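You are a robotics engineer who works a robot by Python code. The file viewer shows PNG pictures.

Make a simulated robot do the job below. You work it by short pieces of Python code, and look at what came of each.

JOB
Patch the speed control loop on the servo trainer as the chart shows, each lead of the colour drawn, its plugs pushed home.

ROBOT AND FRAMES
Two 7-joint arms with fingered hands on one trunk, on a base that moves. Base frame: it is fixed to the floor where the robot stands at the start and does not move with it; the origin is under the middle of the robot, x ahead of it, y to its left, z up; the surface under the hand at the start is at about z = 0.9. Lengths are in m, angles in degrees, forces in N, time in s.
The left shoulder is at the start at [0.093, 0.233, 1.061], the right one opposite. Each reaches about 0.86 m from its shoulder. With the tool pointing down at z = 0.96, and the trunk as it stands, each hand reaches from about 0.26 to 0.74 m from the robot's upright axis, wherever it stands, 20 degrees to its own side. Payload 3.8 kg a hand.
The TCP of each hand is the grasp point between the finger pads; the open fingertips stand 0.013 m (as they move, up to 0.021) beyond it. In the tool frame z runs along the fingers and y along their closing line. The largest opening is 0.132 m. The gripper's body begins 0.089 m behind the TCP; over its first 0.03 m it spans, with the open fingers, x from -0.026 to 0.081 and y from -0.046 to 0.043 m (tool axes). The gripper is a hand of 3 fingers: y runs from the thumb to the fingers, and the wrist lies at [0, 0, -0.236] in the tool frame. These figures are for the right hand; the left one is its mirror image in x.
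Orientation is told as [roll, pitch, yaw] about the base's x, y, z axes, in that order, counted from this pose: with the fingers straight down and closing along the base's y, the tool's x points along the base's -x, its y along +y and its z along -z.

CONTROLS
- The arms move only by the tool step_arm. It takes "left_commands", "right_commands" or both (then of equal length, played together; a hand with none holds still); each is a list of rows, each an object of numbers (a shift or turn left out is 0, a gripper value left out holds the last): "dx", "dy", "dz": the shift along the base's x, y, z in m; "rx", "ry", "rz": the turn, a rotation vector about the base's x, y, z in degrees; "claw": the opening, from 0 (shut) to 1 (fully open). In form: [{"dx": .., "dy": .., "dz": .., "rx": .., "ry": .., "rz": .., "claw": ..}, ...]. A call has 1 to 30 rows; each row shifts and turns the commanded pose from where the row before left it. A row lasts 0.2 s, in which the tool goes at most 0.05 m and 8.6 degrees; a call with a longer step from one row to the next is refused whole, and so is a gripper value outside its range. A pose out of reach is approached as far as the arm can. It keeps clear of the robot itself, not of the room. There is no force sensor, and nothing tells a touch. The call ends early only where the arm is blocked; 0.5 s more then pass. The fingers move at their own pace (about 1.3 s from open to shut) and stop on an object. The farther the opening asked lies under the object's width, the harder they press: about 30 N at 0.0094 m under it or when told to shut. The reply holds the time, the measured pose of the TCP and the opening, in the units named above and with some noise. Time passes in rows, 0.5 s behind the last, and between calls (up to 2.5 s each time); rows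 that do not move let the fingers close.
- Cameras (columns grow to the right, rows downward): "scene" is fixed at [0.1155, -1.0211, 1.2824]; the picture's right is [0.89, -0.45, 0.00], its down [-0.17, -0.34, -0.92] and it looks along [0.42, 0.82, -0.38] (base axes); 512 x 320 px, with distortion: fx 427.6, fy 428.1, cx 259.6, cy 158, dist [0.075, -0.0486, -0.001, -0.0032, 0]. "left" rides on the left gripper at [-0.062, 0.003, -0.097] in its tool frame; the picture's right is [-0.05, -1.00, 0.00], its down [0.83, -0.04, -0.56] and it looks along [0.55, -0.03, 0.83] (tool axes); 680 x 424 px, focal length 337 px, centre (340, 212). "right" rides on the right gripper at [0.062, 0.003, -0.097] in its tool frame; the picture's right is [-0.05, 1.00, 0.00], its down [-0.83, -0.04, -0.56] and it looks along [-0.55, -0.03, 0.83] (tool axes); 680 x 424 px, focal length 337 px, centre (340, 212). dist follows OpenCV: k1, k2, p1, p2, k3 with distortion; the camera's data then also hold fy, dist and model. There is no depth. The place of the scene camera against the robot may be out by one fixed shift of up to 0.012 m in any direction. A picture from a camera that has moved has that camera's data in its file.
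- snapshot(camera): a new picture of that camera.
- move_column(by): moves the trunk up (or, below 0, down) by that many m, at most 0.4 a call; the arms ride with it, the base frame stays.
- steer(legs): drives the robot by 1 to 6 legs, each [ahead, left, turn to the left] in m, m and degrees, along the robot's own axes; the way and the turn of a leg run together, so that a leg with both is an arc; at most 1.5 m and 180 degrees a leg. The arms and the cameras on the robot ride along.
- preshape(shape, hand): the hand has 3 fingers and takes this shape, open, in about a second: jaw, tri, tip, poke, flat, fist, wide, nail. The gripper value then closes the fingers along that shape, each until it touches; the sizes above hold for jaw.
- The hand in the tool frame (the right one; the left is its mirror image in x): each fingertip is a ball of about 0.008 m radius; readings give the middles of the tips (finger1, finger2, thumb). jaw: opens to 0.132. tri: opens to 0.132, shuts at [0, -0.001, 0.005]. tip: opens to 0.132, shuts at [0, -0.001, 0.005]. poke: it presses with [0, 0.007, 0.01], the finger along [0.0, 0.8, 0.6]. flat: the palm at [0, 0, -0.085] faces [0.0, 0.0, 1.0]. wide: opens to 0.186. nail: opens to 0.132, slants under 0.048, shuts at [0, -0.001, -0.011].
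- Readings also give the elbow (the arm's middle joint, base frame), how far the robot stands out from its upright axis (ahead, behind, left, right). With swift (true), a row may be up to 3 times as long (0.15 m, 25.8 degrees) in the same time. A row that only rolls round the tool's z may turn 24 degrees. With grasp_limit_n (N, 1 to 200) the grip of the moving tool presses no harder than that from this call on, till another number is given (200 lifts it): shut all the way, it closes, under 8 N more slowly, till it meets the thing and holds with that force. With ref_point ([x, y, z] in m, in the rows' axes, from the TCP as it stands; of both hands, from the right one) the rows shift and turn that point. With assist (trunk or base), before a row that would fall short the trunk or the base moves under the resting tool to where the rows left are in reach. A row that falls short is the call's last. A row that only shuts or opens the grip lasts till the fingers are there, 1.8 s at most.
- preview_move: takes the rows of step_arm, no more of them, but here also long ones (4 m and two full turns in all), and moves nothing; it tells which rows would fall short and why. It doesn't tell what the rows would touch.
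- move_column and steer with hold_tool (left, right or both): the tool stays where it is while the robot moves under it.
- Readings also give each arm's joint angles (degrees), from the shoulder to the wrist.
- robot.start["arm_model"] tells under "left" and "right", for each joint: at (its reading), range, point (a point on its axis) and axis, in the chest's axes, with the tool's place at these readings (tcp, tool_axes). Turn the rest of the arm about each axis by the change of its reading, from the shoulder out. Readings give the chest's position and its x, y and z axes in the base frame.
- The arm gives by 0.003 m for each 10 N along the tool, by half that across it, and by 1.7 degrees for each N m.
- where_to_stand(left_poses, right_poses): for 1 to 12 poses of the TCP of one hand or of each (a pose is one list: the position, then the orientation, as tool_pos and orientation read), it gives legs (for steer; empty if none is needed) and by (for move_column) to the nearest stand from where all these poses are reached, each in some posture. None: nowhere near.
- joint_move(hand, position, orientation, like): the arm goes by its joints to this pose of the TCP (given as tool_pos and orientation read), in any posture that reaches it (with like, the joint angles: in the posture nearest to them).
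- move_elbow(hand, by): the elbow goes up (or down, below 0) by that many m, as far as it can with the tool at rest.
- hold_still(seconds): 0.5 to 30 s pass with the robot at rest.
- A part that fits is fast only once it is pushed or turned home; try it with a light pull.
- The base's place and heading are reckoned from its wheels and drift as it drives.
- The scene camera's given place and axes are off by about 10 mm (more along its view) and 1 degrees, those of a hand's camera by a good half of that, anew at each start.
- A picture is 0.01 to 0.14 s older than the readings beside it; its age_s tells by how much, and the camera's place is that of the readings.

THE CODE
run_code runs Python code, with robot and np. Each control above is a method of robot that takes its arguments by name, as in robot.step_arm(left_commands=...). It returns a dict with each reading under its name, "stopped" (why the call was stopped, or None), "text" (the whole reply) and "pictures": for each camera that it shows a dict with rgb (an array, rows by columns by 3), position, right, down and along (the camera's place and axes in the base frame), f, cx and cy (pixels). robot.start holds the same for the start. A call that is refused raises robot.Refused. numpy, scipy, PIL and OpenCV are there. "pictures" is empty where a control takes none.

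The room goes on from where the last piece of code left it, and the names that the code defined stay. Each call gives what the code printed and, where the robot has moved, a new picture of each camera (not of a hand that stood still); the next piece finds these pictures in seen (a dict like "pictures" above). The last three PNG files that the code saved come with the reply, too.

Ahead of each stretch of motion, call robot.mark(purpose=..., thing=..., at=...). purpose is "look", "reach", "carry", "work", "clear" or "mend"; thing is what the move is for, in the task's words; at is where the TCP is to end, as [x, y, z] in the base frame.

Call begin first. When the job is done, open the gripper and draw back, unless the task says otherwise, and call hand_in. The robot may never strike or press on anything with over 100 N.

Request:
begin()

```text
The code runs in /workdir/runs/start0.
time: 0.0
left_tool_pos: [0.343, 0.1432, 1.0945]
left_orientation: [0.1, 0.1, -0.1]
left_width: 0.1319
left_shape: jaw
left_fingertips: [[-0.0125, 0.0737, 0.0048], [0.012, 0.0732, 0.0044], [-0.0002, -0.0755, 0.0038]]
left_joint angles: [132.8, 67.1, -47.1, 116.1, -50.1, 115.2, 3.4]
left_elbow: [0.3356, 0.4031, 1.1856]
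right_tool_pos: [0.353, -0.1196, 1.1633]
right_orientation: [0.1, 0.1, -0.1]
right_width: 0.1317
right_shape: jaw
right_fingertips: [[0.0126, 0.0746, 0.0053], [-0.0122, 0.0736, 0.0053], [0.0002, -0.0743, 0.004]]
right_joint angles: [151.6, 64.6, -63.3, 101.6, 134.1, -115.2, -4.5]
right_elbow: [0.3097, -0.3802, 1.2526]
trunk travel left (down, up): [-0.35, 0.132]
robot x, y, heading: [0.001, -0.003, 0.1]
stands out: [0.43, 0.28, 0.479, 0.448]
chest position: [0.0458, 0.0002, 1.0481]
chest axes: [[0.874, 0.0, -0.4859], [0.0, 1.0, 0.0], [0.4859, 0.0, 0.874]]
at 0 s; pictures: scene, right, left
```

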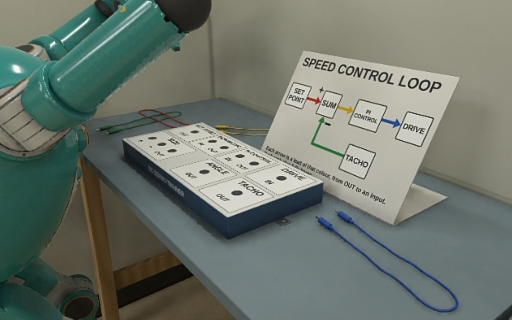

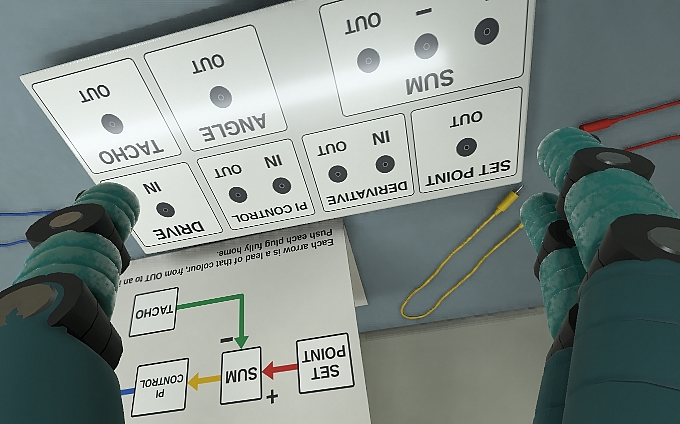

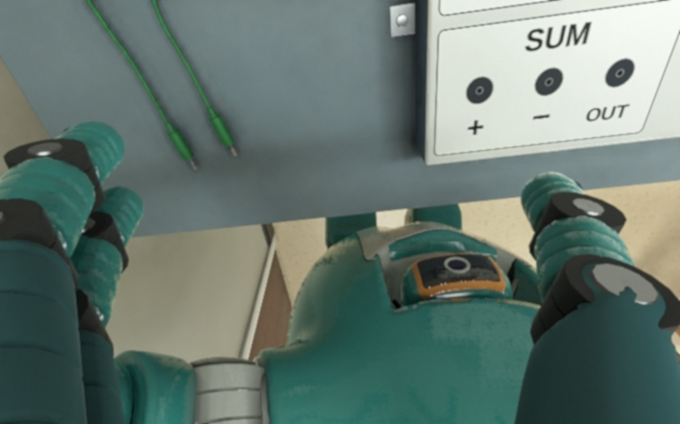

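```python
import cv2, json
from PIL import Image
S=robot.start
print(S.keys())
for k,v in S['pictures'].items():
    print(k,{a:(b if a!='rgb' else b.shape) for a,b in v.items()})
print(json.dumps(S['arm_model'],default=lambda o:np.array(o).tolist()))
def up(p,name,s=3,box=None):
    im=p['rgb'] if isinstance(p,dict) else p
    if box: im=im[box[1]:box[3],box[0]:box[2]]
    im=cv2.resize(np.ascontiguousarray(im),None,fx=s,fy=s,interpolation=cv2.INTER_CUBIC)
    Image.fromarray(im).save(name)
up(S['pictures']['scene'],'scene.png',3)
up(S['pictures']['right'],'right.png',2.3)
up(S['pictures']['left'],'left.png',2.3)
```

```text
dict_keys(['stopped', 'text', 'time', 'left_tool_pos', 'left_orientation', 'left_width', 'left_shape', 'left_fingertips', 'left_joint angles', 'left_elbow', 'right_tool_pos', 'right_orientation', 'right_width', 'right_shape', 'right_fingertips', 'right_joint angles', 'right_elbow', 'trunk travel left (down, up)', 'robot x, y, heading', 'stands out', 'chest position', 'chest axes', 'pictures', 'arm_model'])
scene {'position': array([ 0.1155, -1.0211,  1.2824]), 'right': array([ 0.8919, -0.4523,  0.    ]), 'down': array([-0.1724, -0.3399, -0.9245]), 'along': array([ 0.4181,  0.8246, -0.3811]), 'f': 427.6, 'cx': 259.6, 'cy': 158.0, 'fy': 428.1, 'dist': array([ 0.075 , -0.0486, -0.001 , -0.0032,  0.    ]), 'model': 'radial', 'age_s': 0.035, 'rgb': (320, 512, 3)}
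right {'position': array([ 0.2899, -0.1161,  1.2607]), 'right': array([0.0533, 0.9986, 0.0017]), 'down': array([ 0.8304, -0.0453,  0.5552]), 'along': array([ 0.5545, -0.0283, -0.8317]), 'f': 336.8, 'cx': 340.0, 'cy': 212.0, 'age_s': 0.039, 'rgb': (424, 680, 3)}
left {'position': array([0.4067, 0.1464, 1.1915]), 'right': array([ 5.400e-02, -9.985e-01,  9.000e-04]), 'down': array([-0.8302, -0.0445,  0.5556]), 'along': array([-0.5548, -0.0307, -0.8315]), 'f': 336.8, 'cx': 340.0, 'cy': 212.0, 'age_s': 0.046, 'rgb': (424, 680, 3)}
{"left": {"at": [132.8, 67.08, -47.14, 116.14, -50.14, 115.16, 3.43], "range": [[-66.0, 170.0], [-23.0, 147.0], [-147.0, 147.0], [2.0, 144.0], [-164.0, 164.0], [-115.0, 115.0], [-172.0, 172.0]], "point": [[0.02, 0.1739, 0.0], [0.035, 0.2328, 0.0327], [0.0807, 0.2909, 0.095], [0.1859, 0.4056, 0.2612], [0.1736, 0.3263, 0.3203], [0.1222, 0.1435, 0.3903], [0.1489, 0.1434, 0.3422]], "axis": [[0.0, -0.9553, -0.2955], [-0.6795, -0.2168, 0.7009], [-0.4727, -0.6013, -0.6442], [0.8798, -0.3641, -0.3056], [0.2538, 0.9034, -0.3456], [0.8724, -0.0595, 0.4851], [-0.4859, 0.0003, 0.874]], "slides": [false, false, false, false, false, false, false], "tcp": [0.2371, 0.1434, 0.1837], "tool_axes": [[-0.874, -0.0003, -0.4859], [-0.0001, 1.0, -0.0004], [0.4859, -0.0003, -0.874]]}, "right": {"at": [151.57, 64.6, -63.34, 101.63, 134.1, -115.17, -4.46], "range": [[-66.0, 170.0], [-23.0, 147.0], [-147.0, 147.0], [2.0, 144.0], [-164.0, 164.0], [-115.0, 115.0], [-172.0, 172.0]], "point": [[0.02, -0.1739, 0.0], [0.0297, -0.2316, 0.0366], [0.0609, -0.2826, 0.1127], [0.1312, -0.3776, 0.3072], [0.1263, -0.3022, 0.3722], [0.097, -0.1198, 0.4547], [0.1237, -0.1197, 0.4067]], "axis": [[0.0, -0.9553, 0.2955], [0.8794, -0.1407, -0.4549], [0.3222, -0.5275, 0.7861], [-0.9432, -0.2502, 0.2187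], [-0.1446, 0.9015, 0.4078], [0.8712, -0.0794, 0.4844], [0.486, 0.0016, -0.8739]], "slides": [false, false, false, false, false, false, false], "tcp": [0.2119, -0.1194, 0.2482], "tool_axes": [[-0.8739, 0.0017, -0.486], [0.0007, 1.0, 0.0022], [0.486, 0.0016, -0.8739]]}}
at 0 s; pictures: scene.png, right.png, left.png
```

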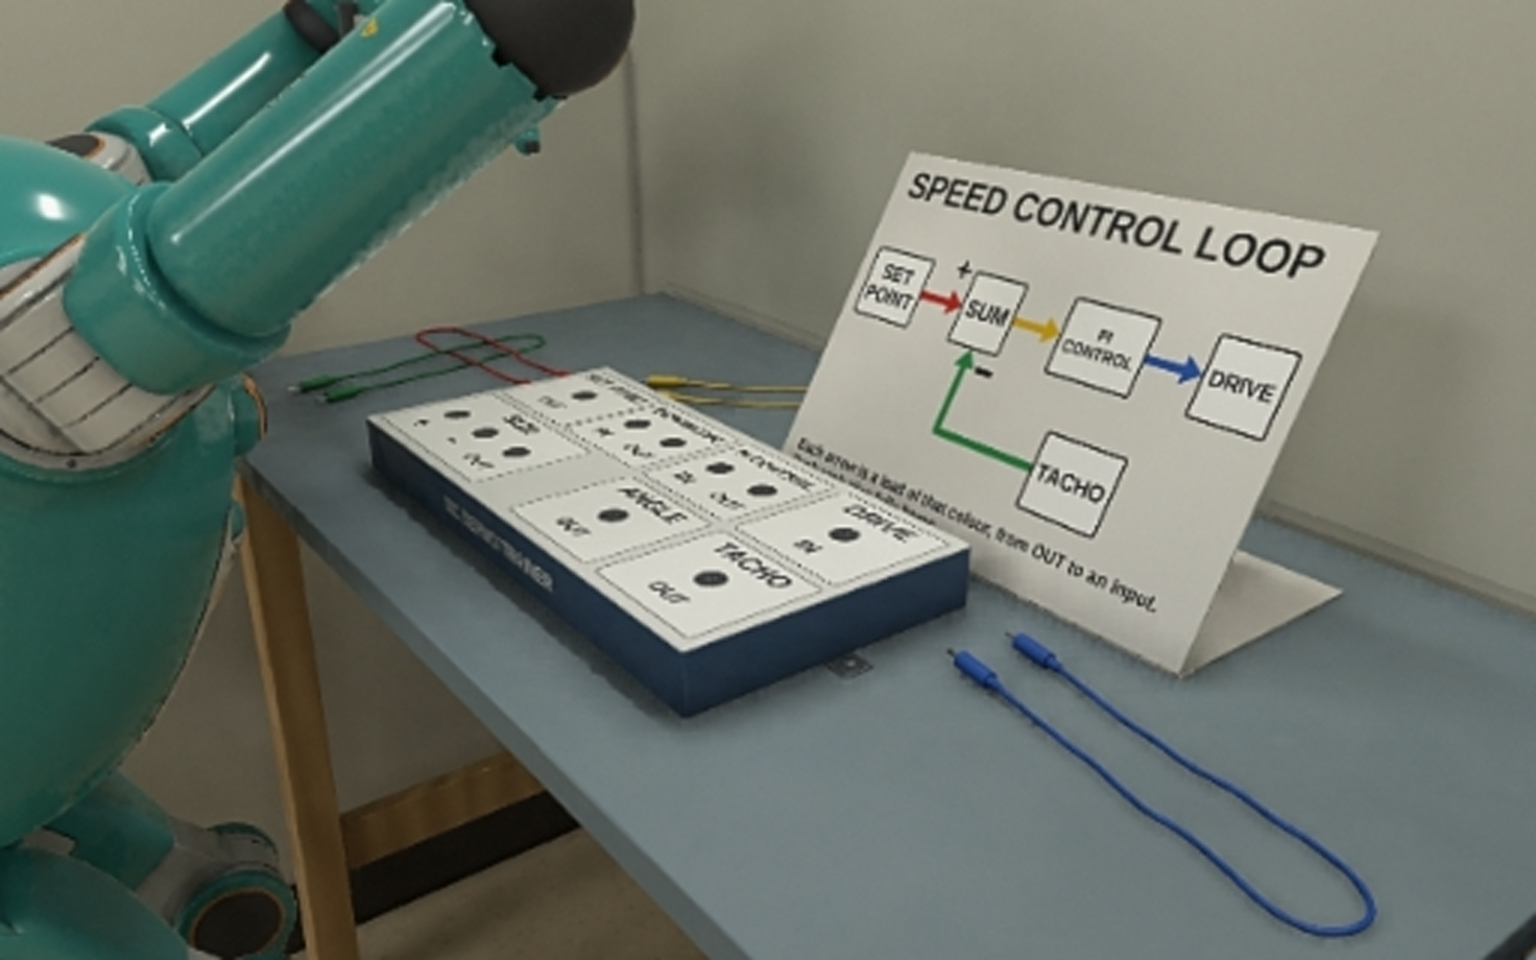

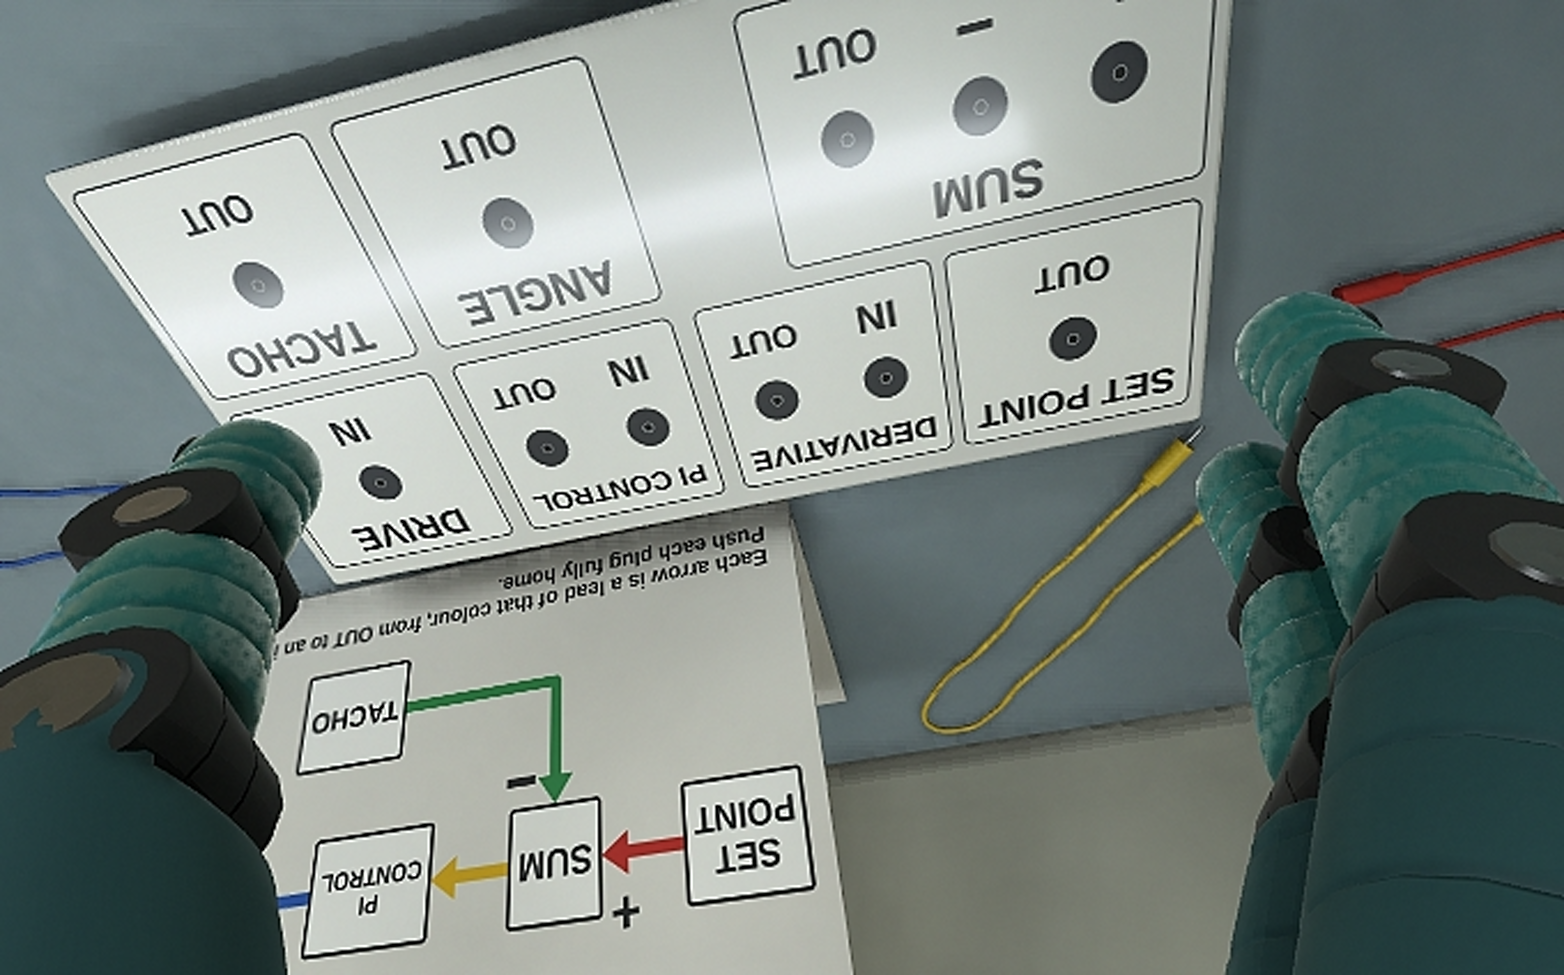

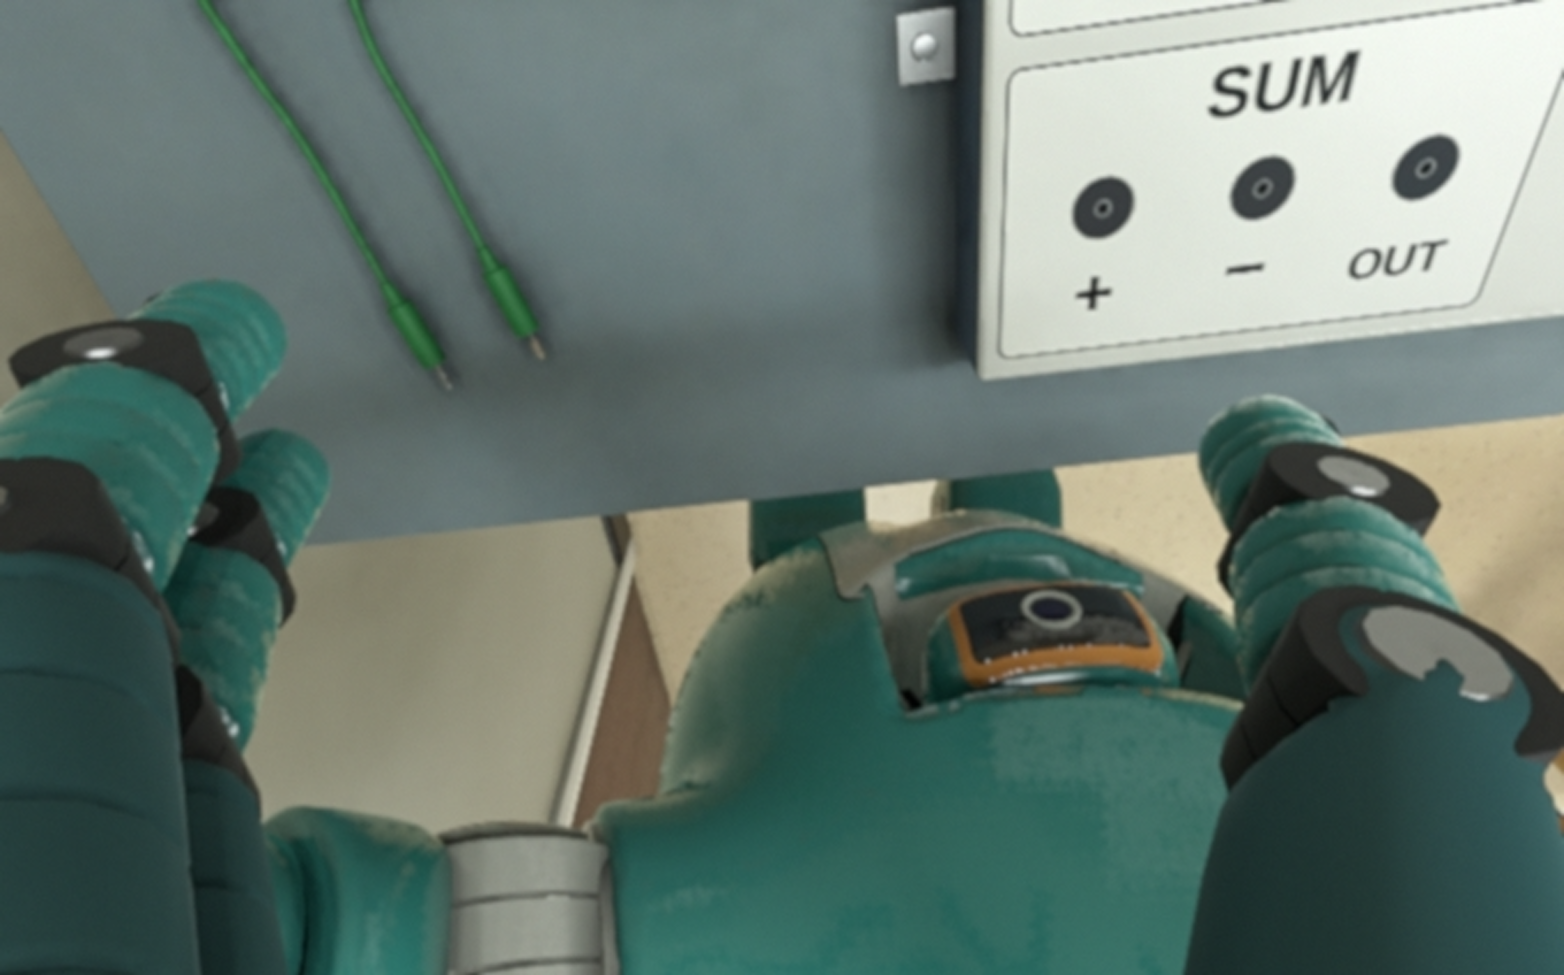

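```python
from scipy.spatial.transform import Rotation as Rot
from scipy.optimize import least_squares
np.set_printoptions(precision=4,suppress=True,linewidth=160)
def camR(p): return np.array([p['right'],p['down'],p['along']]).T
def ray(p,uv):
    if 'dist' in p:
        K=np.array([[p['f'],0,p['cx']],[0,p['fy'],p['cy']],[0,0,1]])
        x=cv2.undistortPoints(np.array([[uv]],float),K,np.array(p['dist'])).ravel()
    else: x=[(uv[0]-p['cx'])/p['f'],(uv[1]-p['cy'])/p['f']]
    d=camR(p)@np.array([x[0],x[1],1]);return d/np.linalg.norm(d)
def onz(p,uv,z):
    d=ray(p,uv);return p['position']+d*(z-p['position'][2])/d[2]
def proj(p,X):
    X=np.atleast_2d(X);c=(X-p['position'])@camR(p)
    x=c[:,0]/c[:,2];y=c[:,1]/c[:,2]
    if 'dist' in p:
        k1,k2,p1,p2,k3=p['dist'];r2=x*x+y*y;g=1+k1*r2+k2*r2*r2
        x,y=x*g+2*p1*x*y+p2*(r2+2*x*x),y*g+p1*(r2+2*y*y)+2*p2*x*y
    return np.stack([p['f']*x+p['cx'],p.get('fy',p['f'])*y+p['cy']],1).squeeze()
def tri(obs):
    A=np.zeros((3,3));b=np.zeros(3)
    for p,uv in obs:
        d=ray(p,uv);M=np.eye(3)-np.outer(d,d);A+=M;b+=M@p['position']
    X=np.linalg.solve(A,b);return X,[np.round(proj(p,X)-uv,1) for p,uv in obs]
P0=S['pictures']
def f(u,v,s): return ((u+.5)/s-.5,(v+.5)/s-.5)
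sc={'sum+':(457,415),'sum-':(485,433),'sumO':(516,452),'set':(584,396),'dI':(637,424),'dO':(673,443),'piI':(720,468),'piO':(762,490),'drv':(844,535),'ang':(612,515),'tac':(710,578)}
rr={'sum+':(1120,72),'sum-':(981,106),'sumO':(848,139),'set':(1073,339),'dI':(886,377),'dO':(777,400),'piI':(648,427),'piO':(547,448),'drv':(381,482),'ang':(508,223),'tac':(258,285)}
ll={'sum+':(1103,208),'sum-':(1263,188),'sumO':(1426,168)}
for k in sc:
    o=[(P0['scene'],f(*sc[k],3)),(P0['right'],f(*rr[k],2.3))]
    print(k,tri(o))
    if k in ll: print('   LR',tri([(P0['left'],f(*ll[k],2.3)),o[1]]))
# several snapshots to average out the grain
def avg(cam,n=6):
    ps=[robot.snapshot(camera=cam) for i in range(n)]
    return ps
r=robot.snapshot(camera='scene');print(r.keys(),r['text'])
```

```text
sum+ (array([0.3333, 0.0153, 0.9148]), [array([-1.3,  0.1]), array([-1.3,  3.8])])
   LR (array([0.336 , 0.0234, 0.8914]), [array([-2.6,  3.7]), array([-2.1,  3.7])])
sum- (array([ 0.3425, -0.0385,  0.9149]), [array([-1.3,  0.2]), array([-0.9,  3.7])])
   LR (array([ 0.3462, -0.0338,  0.891 ]), [array([-3.2,  3.9]), array([-1.6,  3.7])])
sumO (array([ 0.3522, -0.0923,  0.9153]), [array([-1.5,  0.3]), array([-0.6,  3.8])])
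   LR (array([ 0.3563, -0.0911,  0.8903]), [array([-3.7,  3.7]), array([-1.1,  3.5])])
set (array([0.4454, 0.0148, 0.9142]), [array([-0.8,  0.3]), array([-0.4,  2. ])])
dI (array([ 0.4607, -0.074 ,  0.9143]), [array([-0.9,  0.4]), array([-0.3,  2.1])])
dO (array([ 0.4704, -0.1283,  0.9143]), [array([-0.9,  0.5]), array([-0.3,  2. ])])
piI (array([ 0.4816, -0.1949,  0.9149]), [array([-0.8,  0.5]), array([-0.2,  1.8])])
piO (array([ 0.4907, -0.249 ,  0.9155]), [array([-0.8,  0.5]), array([-0.2,  1.7])])
drv (array([ 0.5066, -0.3423,  0.9151]), [array([-0.7,  0.5]), array([-0.2,  1.4])])
ang (array([ 0.3776, -0.2408,  0.9155]), [array([-1.3,  0.5]), array([-0.1,  2.9])])
tac (array([ 0.3985, -0.3613,  0.9162]), [array([-1.3,  0.7]), array([-0. ,  2.7])])
dict_keys(['stopped', 'text', 'taken', 'pictures']) taken
at 0 s; pictures: none, as the robot has not moved
```

```python
def snap(cam,n=5):
    ps=[robot.snapshot(camera=cam)['pictures'][cam] for i in range(n)]
    p=dict(ps[-1]);p['rgb']=np.mean([q['rgb'].astype(float) for q in ps],0).round().astype(np.uint8)
    for k in ('position','right','down','along'): p[k]=np.mean([q[k] for q in ps],0)
    return p
A0={c:snap(c,8) for c in ('scene','left','right')}
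for c in A0: print(c,A0[c]['position'],A0[c]['along'])
up(A0['scene'],'a.png',8,(85,90,285,160))
up(A0['scene'],'b.png',8,(215,170,415,260))
up(A0['right'],'c.png',6,(440,90,680,260))
```

```text
scene [ 0.1155 -1.0211  1.2824] [ 0.4181  0.8246 -0.3811]
left [0.4067 0.1464 1.1915] [-0.5548 -0.0307 -0.8315]
right [ 0.2899 -0.1161  1.2607] [ 0.5545 -0.0283 -0.8317]
at 0 s; pictures: a.png, b.png, c.png
```

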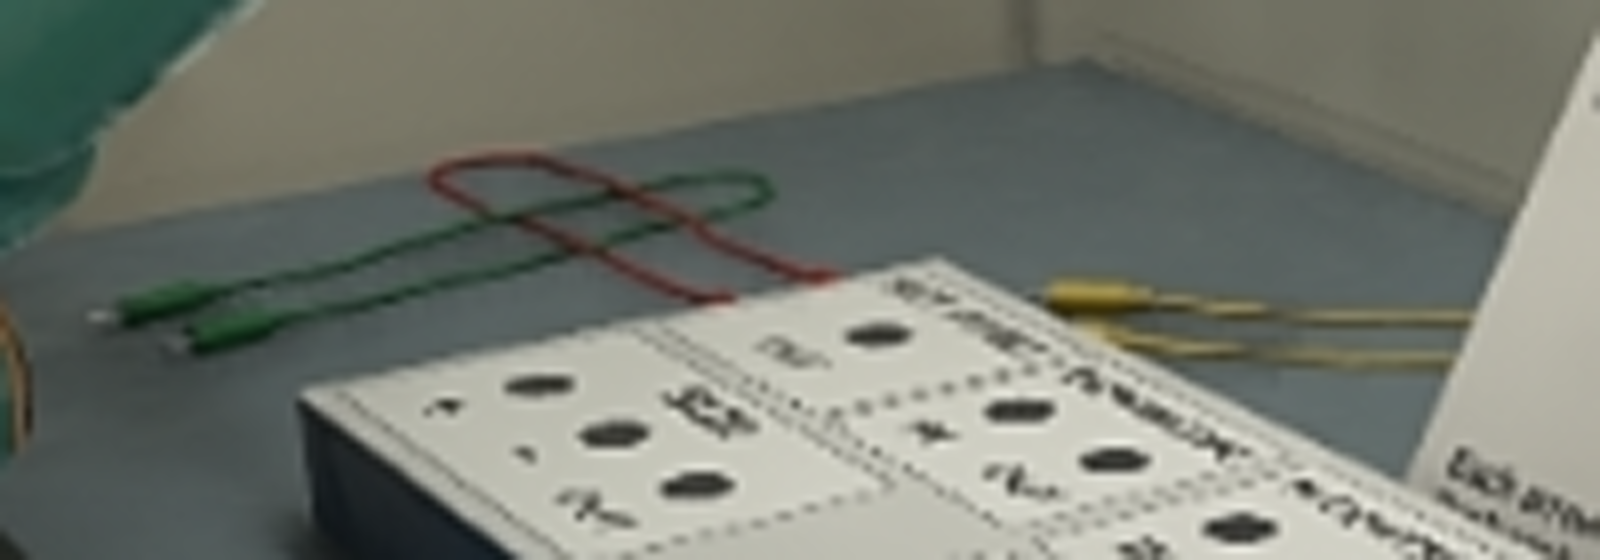

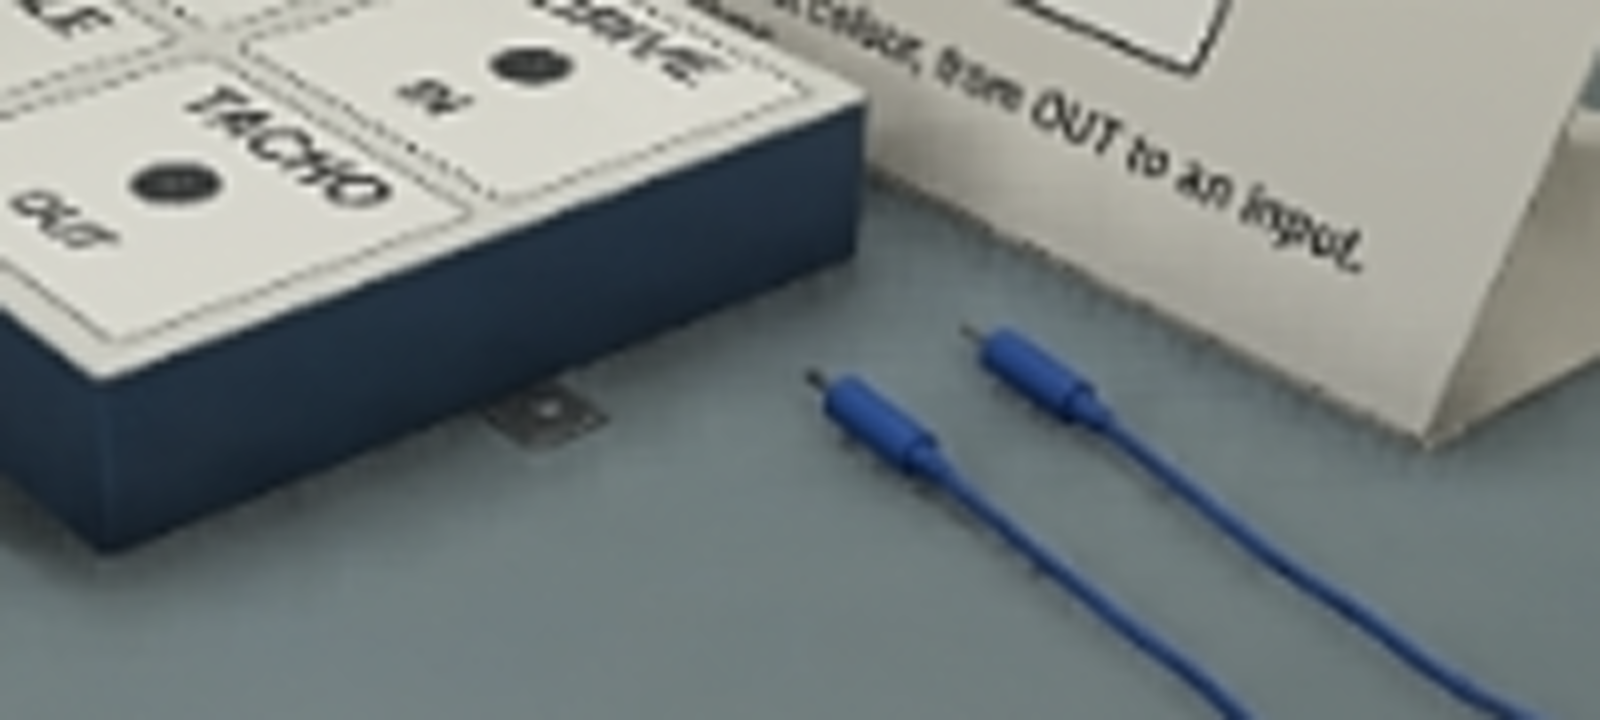

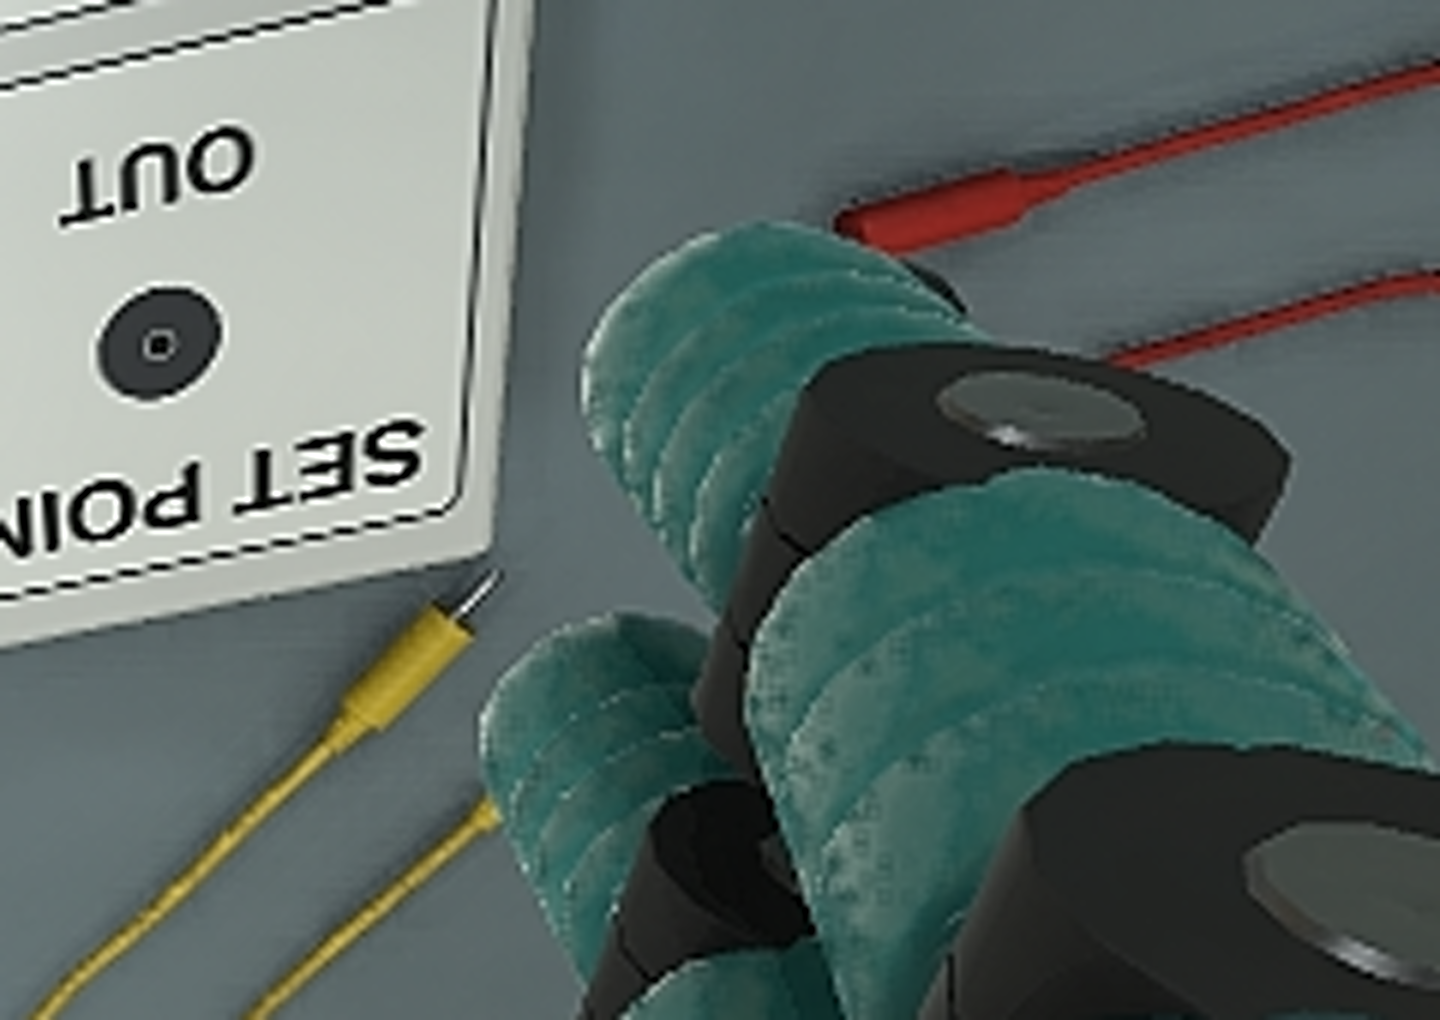

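```python
from scipy.ndimage import map_coordinates
def disc(p,uv,rmax,show=False):
    """centre of a dark socket disc on the light panel, by radial edge search"""
    g=p['rgb'].astype(float).mean(2);c=np.array(uv,float)
    for it in range(3):
        pts=[]
        for a in np.linspace(0,2*np.pi,72,endpoint=False):
            rs=np.arange(rmax*0.25,rmax,0.1)
            v=map_coordinates(g,[c[1]+rs*np.sin(a),c[0]+rs*np.cos(a)],order=1,mode='nearest')
            d=np.convolve(np.gradient(v),np.ones(9)/9,'same');i=np.argmax(d)
            lo,hi=max(i-12,0),min(i+13,len(d));w=np.clip(d[lo:hi],0,None)**2
            r_=(rs[lo:hi]*w).sum()/max(w.sum(),1e-9)
            pts.append(c+r_*np.array([np.cos(a),np.sin(a)]))
        pts=np.array(pts,np.float32)
        keep=np.ones(len(pts),bool)
        for j in range(3):
            e=cv2.fitEllipse(pts[keep]);th=np.radians(e[2]);R_=np.array([[np.cos(th),np.sin(th)],[-np.sin(th),np.cos(th)]])
            q=(pts-e[0])@R_.T/(np.array(e[1])/2);res=np.abs(np.linalg.norm(q,axis=1)-1)*np.mean(e[1])/2
            keep=res<max(0.35,np.percentile(res,70))
        c=np.array(e[0])
    return c,e[1],float(np.median(res))
obs=[]
for k in sc:
    a=disc(A0['scene'],f(*sc[k],3),7.5);b=disc(A0['right'],f(*rr[k],2.3),18)
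    obs+= [('scene',k,a[0]),('right',k,b[0])]
    print(k,a[0]-f(*sc[k],3),np.round(a[1],1),b[0]-f(*rr[k],2.3),np.round(b[1],1),round(a[2],2),round(b[2],2))
    if k in ll:
        a=disc(A0['left'],f(*ll[k],2.3),20);obs.append(('left',k,a[0]));print('  L',a[0]-f(*ll[k],2.3),a[1:])
def z8(u,v,x0,y0,s): return ((u+.5)/s-.5+x0,(v+.5)/s-.5+y0)
extra=[('scene','cFL',z8(298,395,85,90,8)),('left','cFL',f(981,379,2.3)),
('scene','cBL',z8(938,258,85,90,8)),('right','cBL',z8(492,548,440,90,6)),
('scene','cFR',z8(100,380,215,170,8)),('right','cFR',f(46,176,2.3)),
('scene','cBR',z8(866,98,215,170,8)),('right','cBR',f(337,585,2.3)),
('scene','g1',z8(158,305,85,90,8)),('left','g1',f(416,332,2.3)),
('scene','g2',z8(228,332,85,90,8)),('left','g2',f(510,301,2.3)),
('scene','y1',z8(1080,338,85,90,8)),('right','y1',z8(407,668,440,90,6)),
]
allobs=obs+extra
names=list(sc)+['cFL','cBL','cFR','cBR','g1','g2','y1']
def corr(p,x):
    q=dict(p);R=Rot.from_rotvec(x[3:6]).as_matrix()@camR(p)
    q['position']=p['position']+x[:3];q['right'],q['down'],q['along']=R.T;return q
X0=np.array([tri([(A0[c],uv) for c,k,uv in allobs if k==n])[0] for n in names])
def unpack(x):
    cams={c:corr(A0[c],x[6*i:6*i+6]) for i,c in enumerate(A0)}
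    zt,zp=x[18:20];XY=x[20:].reshape(-1,2)
    return cams,{n:np.r_[XY[i],zp if n in('g1','g2','y1') else zt] for i,n in enumerate(names)}
def res(x):
    cams,P=unpack(x);r=[]
    for c,k,uv in allobs: r+=list((proj(cams[c],P[k])-uv)/(0.25 if k in sc else (3 if k=='y1' and c=='scene' else 0.6)))
    r+=list(x[0:3]/0.009)+list(x[3:6]/np.radians(0.7))
    for i in (1,2): r+=list(x[6*i:6*i+3]/0.004)+list(x[6*i+3:6*i+6]/np.radians(0.4))
    return np.array(r)
sol=least_squares(res,np.r_[np.zeros(18),0.9,0.86,X0[:,:2].ravel()])
C0,PT=unpack(sol.x);print(sol.cost)
for i,c in enumerate(A0):print(c,sol.x[6*i:6*i+3],np.degrees(sol.x[6*i+3:6*i+6]))
for n in PT:print(n,PT[n])
print(np.round(sol.fun,1))
```

```text
sum+ [-0.076  -0.0448] [3.9 8.1] [-0.3899 -0.2226] [22.3 28.9] 0.16 0.08
  L [-0.086  -0.2872] ((23.150842666625977, 29.26773452758789), 0.06873652182644288)
sum- [-0.0303 -0.315 ] [4.2 8.1] [-0.4108 -0.0694] [22.7 26.8] 0.12 0.09
  L [-0.3411 -0.1853] ((22.34441566467285, 31.639972686767578), 0.07279539840559378)
sumO [-0.1099  0.1249] [4.2 8.4] [-0.3943 -0.1242] [22.6 24.9] 0.1 0.12
  L [-0.2911 -0.3528] ((21.261600494384766, 33.80034637451172), 0.05850112153629722)
set [-0.0864 -0.1165] [4.2 7.3] [-0.1836 -0.3981] [17.3 21.8] 0.11 0.09
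dI [-0.0095 -0.0124] [3.9 8.3] [-0.1905  0.012 ] [17.5 19.3] 0.12 0.09
dO [0.052  2.8038] [ 9.2 12.5] [-0.1676 -0.0979] [17.1 18.8] 0.17 0.09
piI [-0.0595 -0.135 ] [4.2 8.5] [-0.0992 -0.1371] [16.1 18.9] 0.1 0.08
piO [0.0217 0.0464] [4.6 9.3] [ 0.0047 -0.1851] [15.2 19. ] 0.17 0.08
drv [-0.0564 -0.1543] [4.8 9.8] [-0.3505  0.0776] [13.6 19.5] 0.11 0.11
ang [0.265 0.032] [4.6 9.7] [-0.2106 -0.0918] [20.  24.1] 0.09 0.08
tac [0.2084 0.1332] [ 5.  11.4] [-0.0591 -0.1689] [17.  24.7] 0.1 0.1
72.78101927677974
scene [-0.0086 -0.0076  0.0006] [-0.0744 -0.3868 -0.1263]
left [-0.0055 -0.0039  0.0022] [-0.3795  0.2348 -0.0608]
right [ 0.0072  0.0054 -0.0023] [0.1246 0.186  0.152 ]
sum+ [0.3361 0.0228 0.9099]
sum- [ 0.3456 -0.0314  0.9099]
sumO [ 0.3552 -0.0855  0.9099]
set [0.449  0.022  0.9099]
dI [ 0.4649 -0.0671  0.9099]
dO [ 0.4744 -0.1219  0.9099]
piI [ 0.4864 -0.1881  0.9099]
piO [ 0.496  -0.2423  0.9099]
drv [ 0.5124 -0.3361  0.9099]
ang [ 0.3817 -0.2347  0.9099]
tac [ 0.4032 -0.3557  0.9099]
cFL [0.2672 0.0529 0.9099]
cBL [0.4956 0.0938 0.9099]
cFR [ 0.3527 -0.4262  0.9099]
cBR [ 0.5819 -0.386   0.9099]
g1 [0.2575 0.2962 0.8674]
g2 [0.2742 0.2523 0.8674]
y1 [0.5501 0.1069 0.8674]
[ 0.1 -0.  -0.   0.2 -0.1  0.2  0.2  1.4  0.1  0.  -0.   0.  -0.2  0.5  0.1 -0.   0.1 -0.1  0.5  1.5  0.2 -0.1  0.1  1.3  0.2  0.  -0.7 -9.8 -1.6 -0.4  0.4
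  2.1  0.4 -0.1  0.2  2.   0.4  0.   0.3  1.2  0.4 -0.2  0.   0.8  0.1  0.  -0.   0.9  0.2  0.  -0.2 -1.1  0.1  0.  -0.2  0.9  0.1  0.2 -0.9 -3.1 -1.   0.6
  0.  -1.2 -0.3 -0.1  0.  -0.2  0.   0.  -0.6 -0.   0.1 -0.2 -0.5  0.2 -0.   0.  -1.  -0.8  0.1 -0.1 -0.6 -0.2 -1.4 -1.   0.5 -0.9  0.6 -0.2  1.8  1.3 -0.6
  0.3  0.5  0.4]
at 0 s; pictures: none, as the robot has not moved
```

```python
allobs=[(c,k,(np.array(f(*sc[k],3)) if (c,k)==('scene','dO') else uv)) for c,k,uv in allobs]
sol=least_squares(res,sol.x,loss='soft_l1');C0,PT=unpack(sol.x);print(sol.cost)
for i,c in enumerate(A0):print(c,sol.x[6*i:6*i+3],np.degrees(sol.x[6*i+3:6*i+6]))
for n in PT:print(n,PT[n])
zp=PT['g1'][2]
cs,cl,cr=C0['scene'],C0['left'],C0['right']
def show(n,p,uv,z): X=onz(p,uv,z);print(n,X);return X
# box height
for z in (0.855,0.86,0.865,0.87): print(z,onz(cs,z8(105,552,215,170,8),z))
show('g1 tip',cl,f(450,388,2.3),zp);show('g1 front',cl,f(437,365,2.3),zp);show('g1 back',cl,f(396,302,2.3),zp);show('g1 boot',cl,f(386,283,2.3),zp)
show('g2 tip',cl,f(543,358,2.3),zp);show('g2 front',cl,f(529,335,2.3),zp);show('g2 back',cl,f(492,270,2.3),zp);show('g2 boot',cl,f(483,248,2.3),zp)
show('y1 tip',cr,z8(498,572,440,90,6),zp);show('y1 front',cr,z8(455,618,440,90,6),zp);show('y1 back',cr,z8(362,715,440,90,6),zp);show('y1 boot',cr,z8(335,742,440,90,6),zp)
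show('y2 boot',cr,z8(478,818,440,90,6),zp);show('y2 front',cs,z8(1045,298,85,90,8),zp);show('y2 back',cs,z8(1125,297,85,90,8),zp)
show('y loop',cr,f(935,728,2.3),zp)
show('r1 front',cr,z8(845,235,440,90,6),zp);show('r1 back',cr,z8(1020,193,440,90,6),zp);show('r1 boot',cr,z8(1070,180,440,90,6),zp)
show('r1 boot',cs,z8(690,297,85,90,8),zp);show('r2 boot',cs,z8(790,275,85,90,8),zp);show('r loop',cs,z8(460,162,85,90,8),zp);show('g loop',cs,z8(765,182,85,90,8),zp)
show('b1 tip',cs,z8(808,372,215,170,8),zp);show('b1 front',cs,z8(838,394,215,170,8),zp);show('b1 back',cs,z8(918,452,215,170,8),zp)
show('b2 tip',cs,z8(962,328,215,170,8),zp);show('b2 front',cs,z8(992,347,215,170,8),zp);show('b2 back',cs,z8(1078,402,215,170,8),zp)
show('b loop',cs,f(1355,930,3),zp)
show('chart BR',cs,f(1181,676,3),zp-.006);show('chart foot',cs,f(1342,593,3),zp-.006)
print('chart top L',tri([(cs,f(911,152,3)),(cs,f(911,152,3))]) if 0 else '')
print(tri([(cs,f(881,247,3)),(cr,f(815,888,2.3))]),tri([(cs,f(1094,537,3)),(cr,f(311,677,2.3))]),tri([(cs,f(1076,297,3)),(cr,f(426,942,2.3))]))
show('table edge',cl,f(300,546,2.3),zp-.006);show('table edge',cl,f(1560,415,2.3),zp-.006);show('table left',cl,f(0,130,2.3),zp-.006);show('table corner',cs,z8(1085,60,85,90,8),zp-.006)
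```

```text
11.063130422198263
scene [-0.0046 -0.0056  0.0037] [-0.1827 -0.0221 -0.1581]
left [-0.004  -0.0032  0.0018] [-0.3533  0.1241 -0.0464]
right [ 0.0089  0.0069 -0.0029] [0.0806 0.0895 0.1222]
sum+ [0.3383 0.0238 0.9099]
sum- [ 0.3478 -0.0303  0.9099]
sumO [ 0.3574 -0.0844  0.9099]
set [0.4511 0.0229 0.9099]
dI [ 0.4669 -0.066   0.9099]
dO [ 0.4767 -0.1203  0.9099]
piI [ 0.4884 -0.187   0.9099]
piO [ 0.498  -0.2412  0.9099]
drv [ 0.5145 -0.335   0.9099]
ang [ 0.3838 -0.2334  0.9099]
tac [ 0.4052 -0.3544  0.9099]
cFL [0.2695 0.0539 0.9099]
cBL [0.4977 0.0946 0.9099]
cFR [ 0.3547 -0.4244  0.9099]
cBR [ 0.584  -0.3849  0.9099]
g1 [0.2596 0.2969 0.8669]
g2 [0.2763 0.2531 0.8669]
y1 [0.5525 0.108  0.8669]
0.855 [ 0.36  -0.414  0.855]
0.86 [ 0.3571 -0.4211  0.86  ]
0.865 [ 0.3542 -0.4282  0.865 ]
0.87 [ 0.3513 -0.4353  0.87  ]
g1 tip [0.2324 0.2869 0.8669]
g1 front [0.2439 0.2907 0.8669]
g1 back [0.2732 0.3026 0.8669]
g1 boot [0.2816 0.305  0.8669]
g2 tip [0.2498 0.242  0.8669]
g2 front [0.2607 0.2469 0.8669]
g2 back [0.2896 0.2588 0.8669]
g2 boot [0.2988 0.2611 0.8669]
y1 tip [0.5283 0.1225 0.8669]
y1 front [0.5397 0.1158 0.8669]
y1 back [0.5649 0.1004 0.8669]
y1 boot [0.5721 0.0957 0.8669]
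y2 boot [0.5961 0.1344 0.8669]
y2 front [0.562  0.157  0.8669]
y2 back [0.5901 0.1444 0.8669]
y loop [ 0.7843 -0.0165  0.8669]
r1 front [0.454  0.1728 0.8669]
r1 back [0.4471 0.2045 0.8669]
r1 boot [0.445  0.2133 0.8669]
r1 boot [0.4406 0.2184 0.8669]
r2 boot [0.4832 0.2278 0.8669]
r loop [0.405  0.4413 0.8669]
g loop [0.5132 0.3554 0.8669]
b1 tip [ 0.5342 -0.4362  0.8669]
b1 front [ 0.5348 -0.448   0.8669]
b1 back [ 0.5366 -0.4778  0.8669]
b2 tip [ 0.5801 -0.4355  0.8669]
b2 front [ 0.581  -0.4463  0.8669]
b2 back [ 0.5835 -0.4765  0.8669]
b loop [ 0.5591 -0.7288  0.8669]
chart BR [ 0.6522 -0.5204  0.8609]
chart foot [ 0.8317 -0.4865  0.8609]
chart top L 
(array([ 0.6742, -0.1119,  1.0489]), [array([ 0.1, -0.2]), array([-0. , -0.4])]) (array([ 0.6551, -0.4258,  0.9153]), [array([-0.4,  0.4]), array([-0.2,  0.7])]) (array([ 0.7131, -0.3178,  1.0495]), [array([ 0.1, -0.2]), array([ 0.1, -0.6])])
table edge [0.1295 0.3879 0.8609]
table edge [ 0.2415 -0.2491  0.8609]
table left [0.3338 0.4443 0.8609]
table corner [0.7221 0.5086 0.8609]
at 0 s; pictures: none, as the robot has not moved
```

```python
AM=S['arm_model']
R0=np.diag([-1.,1,-1])
def ori2R(o): return Rot.from_euler('xyz',o,degrees=True).as_matrix()@R0
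def R2ori(R): return Rot.from_matrix(R@R0.T).as_euler('xyz',degrees=True)
def chestT(r): return np.array(r['chest axes']).T,np.array(r['chest position'])
def fk(h,q,ch,full=False):
    m=AM[h];R=np.eye(3);t=np.zeros(3);pts=[]
    for i in range(7):
        a=np.array(m['axis'][i]);a=a/np.linalg.norm(a);p=np.array(m['point'][i])
        pts.append(R@p+t)
        Ri=Rot.from_rotvec(a*np.radians(q[i]-m['at'][i])).as_matrix()
        t=R@(p-Ri@p)+t;R=R@Ri
    Rc,pc=ch
    P=Rc@(R@np.array(m['tcp'])+t)+pc
    Rt=Rc@R@np.array(m['tool_axes']).T
    if full: return P,Rt,np.array([Rc@x+pc for x in pts])
    return P,Rt
CH=chestT(S)
for h in('left','right'):
    P,R,pts=fk(h,S[h+'_joint angles'],CH,True);print(P,R,pts,sep='\n')
```

```text
[0.3422 0.1438 1.0937]
[[-1.     -0.     -0.0003]
 [-0.0001  1.     -0.0006]
 [ 0.0003 -0.0006 -1.    ]]
[[0.0633 0.1741 1.0384]
 [0.0923 0.233  1.0597]
 [0.1625 0.2911 1.0919]
 [0.3351 0.4059 1.1861]
 [0.3531 0.3267 1.2438]
 [0.3423 0.144  1.3301]
 [0.3422 0.1438 1.2751]]
[ 0.3515 -0.1192  1.1625]
[[-0.9999  0.0008  0.0008]
 [ 0.0008  1.      0.002 ]
 [-0.0008  0.002  -0.9999]]
[[ 0.0633 -0.1737  1.0384]
 [ 0.0895 -0.2314  1.0657]
 [ 0.1538 -0.2824  1.117 ]
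 [ 0.3096 -0.3774  1.253 ]
 [ 0.3369 -0.302   1.3122]
 [ 0.3513 -0.1197  1.3988]
 [ 0.3513 -0.1196  1.3438]]
at 0 s; pictures: none, as the robot has not moved
```

```python
def toolR(h,phi,alpha,cam):
    """tool z leans alpha from straight down toward heading phi; cam=+1: camera on the upper (phi) side"""
    ph,al=np.radians([phi,alpha]);d=np.array([np.cos(ph),np.sin(ph),0]);Z=np.array([0,0,1.])
    z=np.sin(al)*d-np.cos(al)*Z;u=np.cos(al)*d+np.sin(al)*Z
    x=u*cam*(1 if h=='right' else -1)
    return np.array([x,np.cross(z,x),z]).T
class Arm:
    def __init__(s,h):
        m=AM[h];s.a=np.array(m['axis']);s.a/=np.linalg.norm(s.a,axis=1)[:,None];s.p=np.array(m['point']);s.at=np.array(m['at'])
        s.lo,s.hi=np.array(m['range']).T;s.tcp=np.array(m['tcp']);s.ax=Rot.from_matrix(np.array(m['tool_axes']).T).as_matrix()
        s.K=[np.array([[0,-a[2],a[1]],[a[2],0,-a[0]],[-a[1],a[0],0]]) for a in s.a]
    def fk(s,q,ch):
        R,t=ch[0].copy(),ch[1].copy();pts=[];axs=[]
        for i in range(7):
            pts.append(R@s.p[i]+t);axs.append(R@s.a[i]);th=np.radians(q[i]-s.at[i]);K=s.K[i]
            Ri=np.eye(3)+np.sin(th)*K+(1-np.cos(th))*K@K;t=R@(s.p[i]-Ri@s.p[i])+t;R=R@Ri
        return R@s.tcp+t,R@s.ax,np.array(pts),np.array(axs)
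    def ik(s,P,R,q,ch,it=60,null=0.1):
        q=np.array(q,float);mid=(s.lo+s.hi)/2;half=(s.hi-s.lo)/2
        for k in range(it):
            p,r,pts,axs=s.fk(q,ch);e=np.r_[P-p,0.25*Rot.from_matrix(R@r.T).as_rotvec()]
            J=np.vstack([np.cross(axs,p-pts).T,0.25*axs.T]);u=(q-mid)/half
            g=-null*np.sign(u)*np.abs(u)**7*(k<it-10)
            free=np.ones(7)
            for _ in range(2):
                Jf=J*free;Ji=Jf.T@np.linalg.inv(Jf@Jf.T+1e-4*np.eye(6));dq=Ji@e+free*((np.eye(7)-Ji@Jf)@(g*free))
                free=free*~(((q>=s.hi)&(dq>0))|((q<=s.lo)&(dq<0)))
            dq=np.degrees(dq);dq*=min(1,15/max(np.abs(dq).max(),1e-9));q=np.clip(q+dq,s.lo,s.hi)
        return q,np.linalg.norm(e),np.min(np.minimum(q-s.lo,s.hi-q)),pts
ARM={h:Arm(h) for h in('left','right')}
rng=np.random.default_rng(0)
def sols(h,P,R,ch=None,n=10):
    ch=ch or CH;A=ARM[h];out=[]
    for i in range(n):
        q0=A.at.copy() if i==0 else rng.uniform(A.lo,A.hi)
        q,e,m,pts=A.ik(np.array(P),R,q0,ch)
        if e<0.001: out.append((round(m),q.round(),pts[3].round(2)))
    out.sort(key=lambda o:-o[0]);return out
PL={'r1':([0.4505,0.1886],-78),'g1':([0.2596,0.2969],202),'y1':([0.5525,0.108],149),'b1':([0.5357,-0.463],93)}
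for n,(xy,phi) in PL.items():
    h='right' if n[0]=='b' else 'left'
    for th,cam in((30,-1),(45,-1),(45,1),(55,1)):
        s_=sols(h,np.r_[xy,0.872],toolR(h,phi,th,cam));print(n,th,cam,len(s_),s_[:1])
```

```text
r1 30 -1 6 [(22, array([  59.,   70.,  -10.,  122.,   96.,  -88., -111.]), array([0.25, 0.51, 0.95]))]
r1 45 -1 6 [(22, array([  44.,   68.,    2.,  122.,  102.,  -77., -122.]), array([0.2 , 0.52, 0.92]))]
r1 45 1 7 [(22, array([  51.,   91.,  -20.,  122.,  -62.,   53., -131.]), array([0.19, 0.55, 1.04]))]
r1 55 1 9 [(24, array([  39.,   54.,   12.,  120.,  -80.,   82., -127.]), array([0.18, 0.49, 0.85]))]
g1 30 -1 6 [(14, array([ 21., 126.,  -1., 130., 139., -77., 144.]), array([0.16, 0.5 , 1.21]))]
g1 45 -1 9 [(23, array([-35., 119.,  52., 116., 141., -91., 145.]), array([0.19, 0.52, 1.15]))]
g1 45 1 5 [(20, array([ 123.,  103., -105.,  124.,  136.,  -92.,  -31.]), array([0.19, 0.53, 1.13]))]
g1 55 1 6 [(21, array([-33., 126.,  41., 110., -30.,  93., 136.]), array([0.22, 0.5 , 1.16]))]
y1 30 -1 6 [(10, array([ 134.,   29., -116.,   47.,  -48.,  105.,  -84.]), array([0.41, 0.21, 1.13]))]
y1 45 -1 0 []
y1 45 1 0 []
y1 55 1 0 []
b1 30 -1 9 [(21, array([ 91.,  89., -63.,  59., -53.,  94.,  -9.]), array([ 0.25, -0.52,  1.08]))]
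b1 45 -1 6 [(12, array([ 90.,  83., -63.,  42., -41., 103., -18.]), array([ 0.27, -0.5 ,  1.05]))]
b1 45 1 3 [(17, array([ 112.,   83., -111.,   42.,  -17.,   98.,  152.]), array([ 0.29, -0.49,  1.09]))]
b1 55 1 5 [(0, array([  90.,   74.,  -61.,   21.,  141., -115.,  -25.]), array([ 0.31, -0.48,  1.03]))]
at 0 s; pictures: none, as the robot has not moved
```

```python
robot.mark(purpose='reach',thing='red lead, first plug',at=[0.4505,0.1886,0.872])
r=robot.preshape(shape='tip',hand='left');print(r['text'])
```

```text
time: 0.9
left_tool_pos: [0.343, 0.1432, 1.0944]
left_orientation: [0.1, 0.1, -0.1]
left_width: 0.1319
left_shape: tip
left_fingertips: [[-0.0125, 0.0737, 0.0048], [0.012, 0.0732, 0.0044], [-0.0002, -0.0755, 0.0038]]
left_joint angles: [132.8, 67.1, -47.1, 116.1, -50.1, 115.2, 3.4]
left_elbow: [0.3356, 0.4031, 1.1856]
right_tool_pos: [0.353, -0.1196, 1.1633]
right_orientation: [0.1, 0.1, -0.1]
right_width: 0.1317
right_shape: jaw
right_fingertips: [[0.0126, 0.0746, 0.0053], [-0.0122, 0.0736, 0.0053], [0.0002, -0.0743, 0.004]]
right_joint angles: [151.6, 64.6, -63.3, 101.6, 134.1, -115.2, -4.5]
right_elbow: [0.3097, -0.3802, 1.2526]
trunk travel left (down, up): [-0.35, 0.132]
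robot x, y, heading: [0.001, -0.003, 0.1]
stands out: [0.43, 0.28, 0.479, 0.448]
chest position: [0.0458, 0.0002, 1.0481]
chest axes: [[0.874, 0.0, -0.4859], [0.0, 1.0, 0.0], [0.4859, 0.0, 0.874]]
at 1 s; pictures: scene
```

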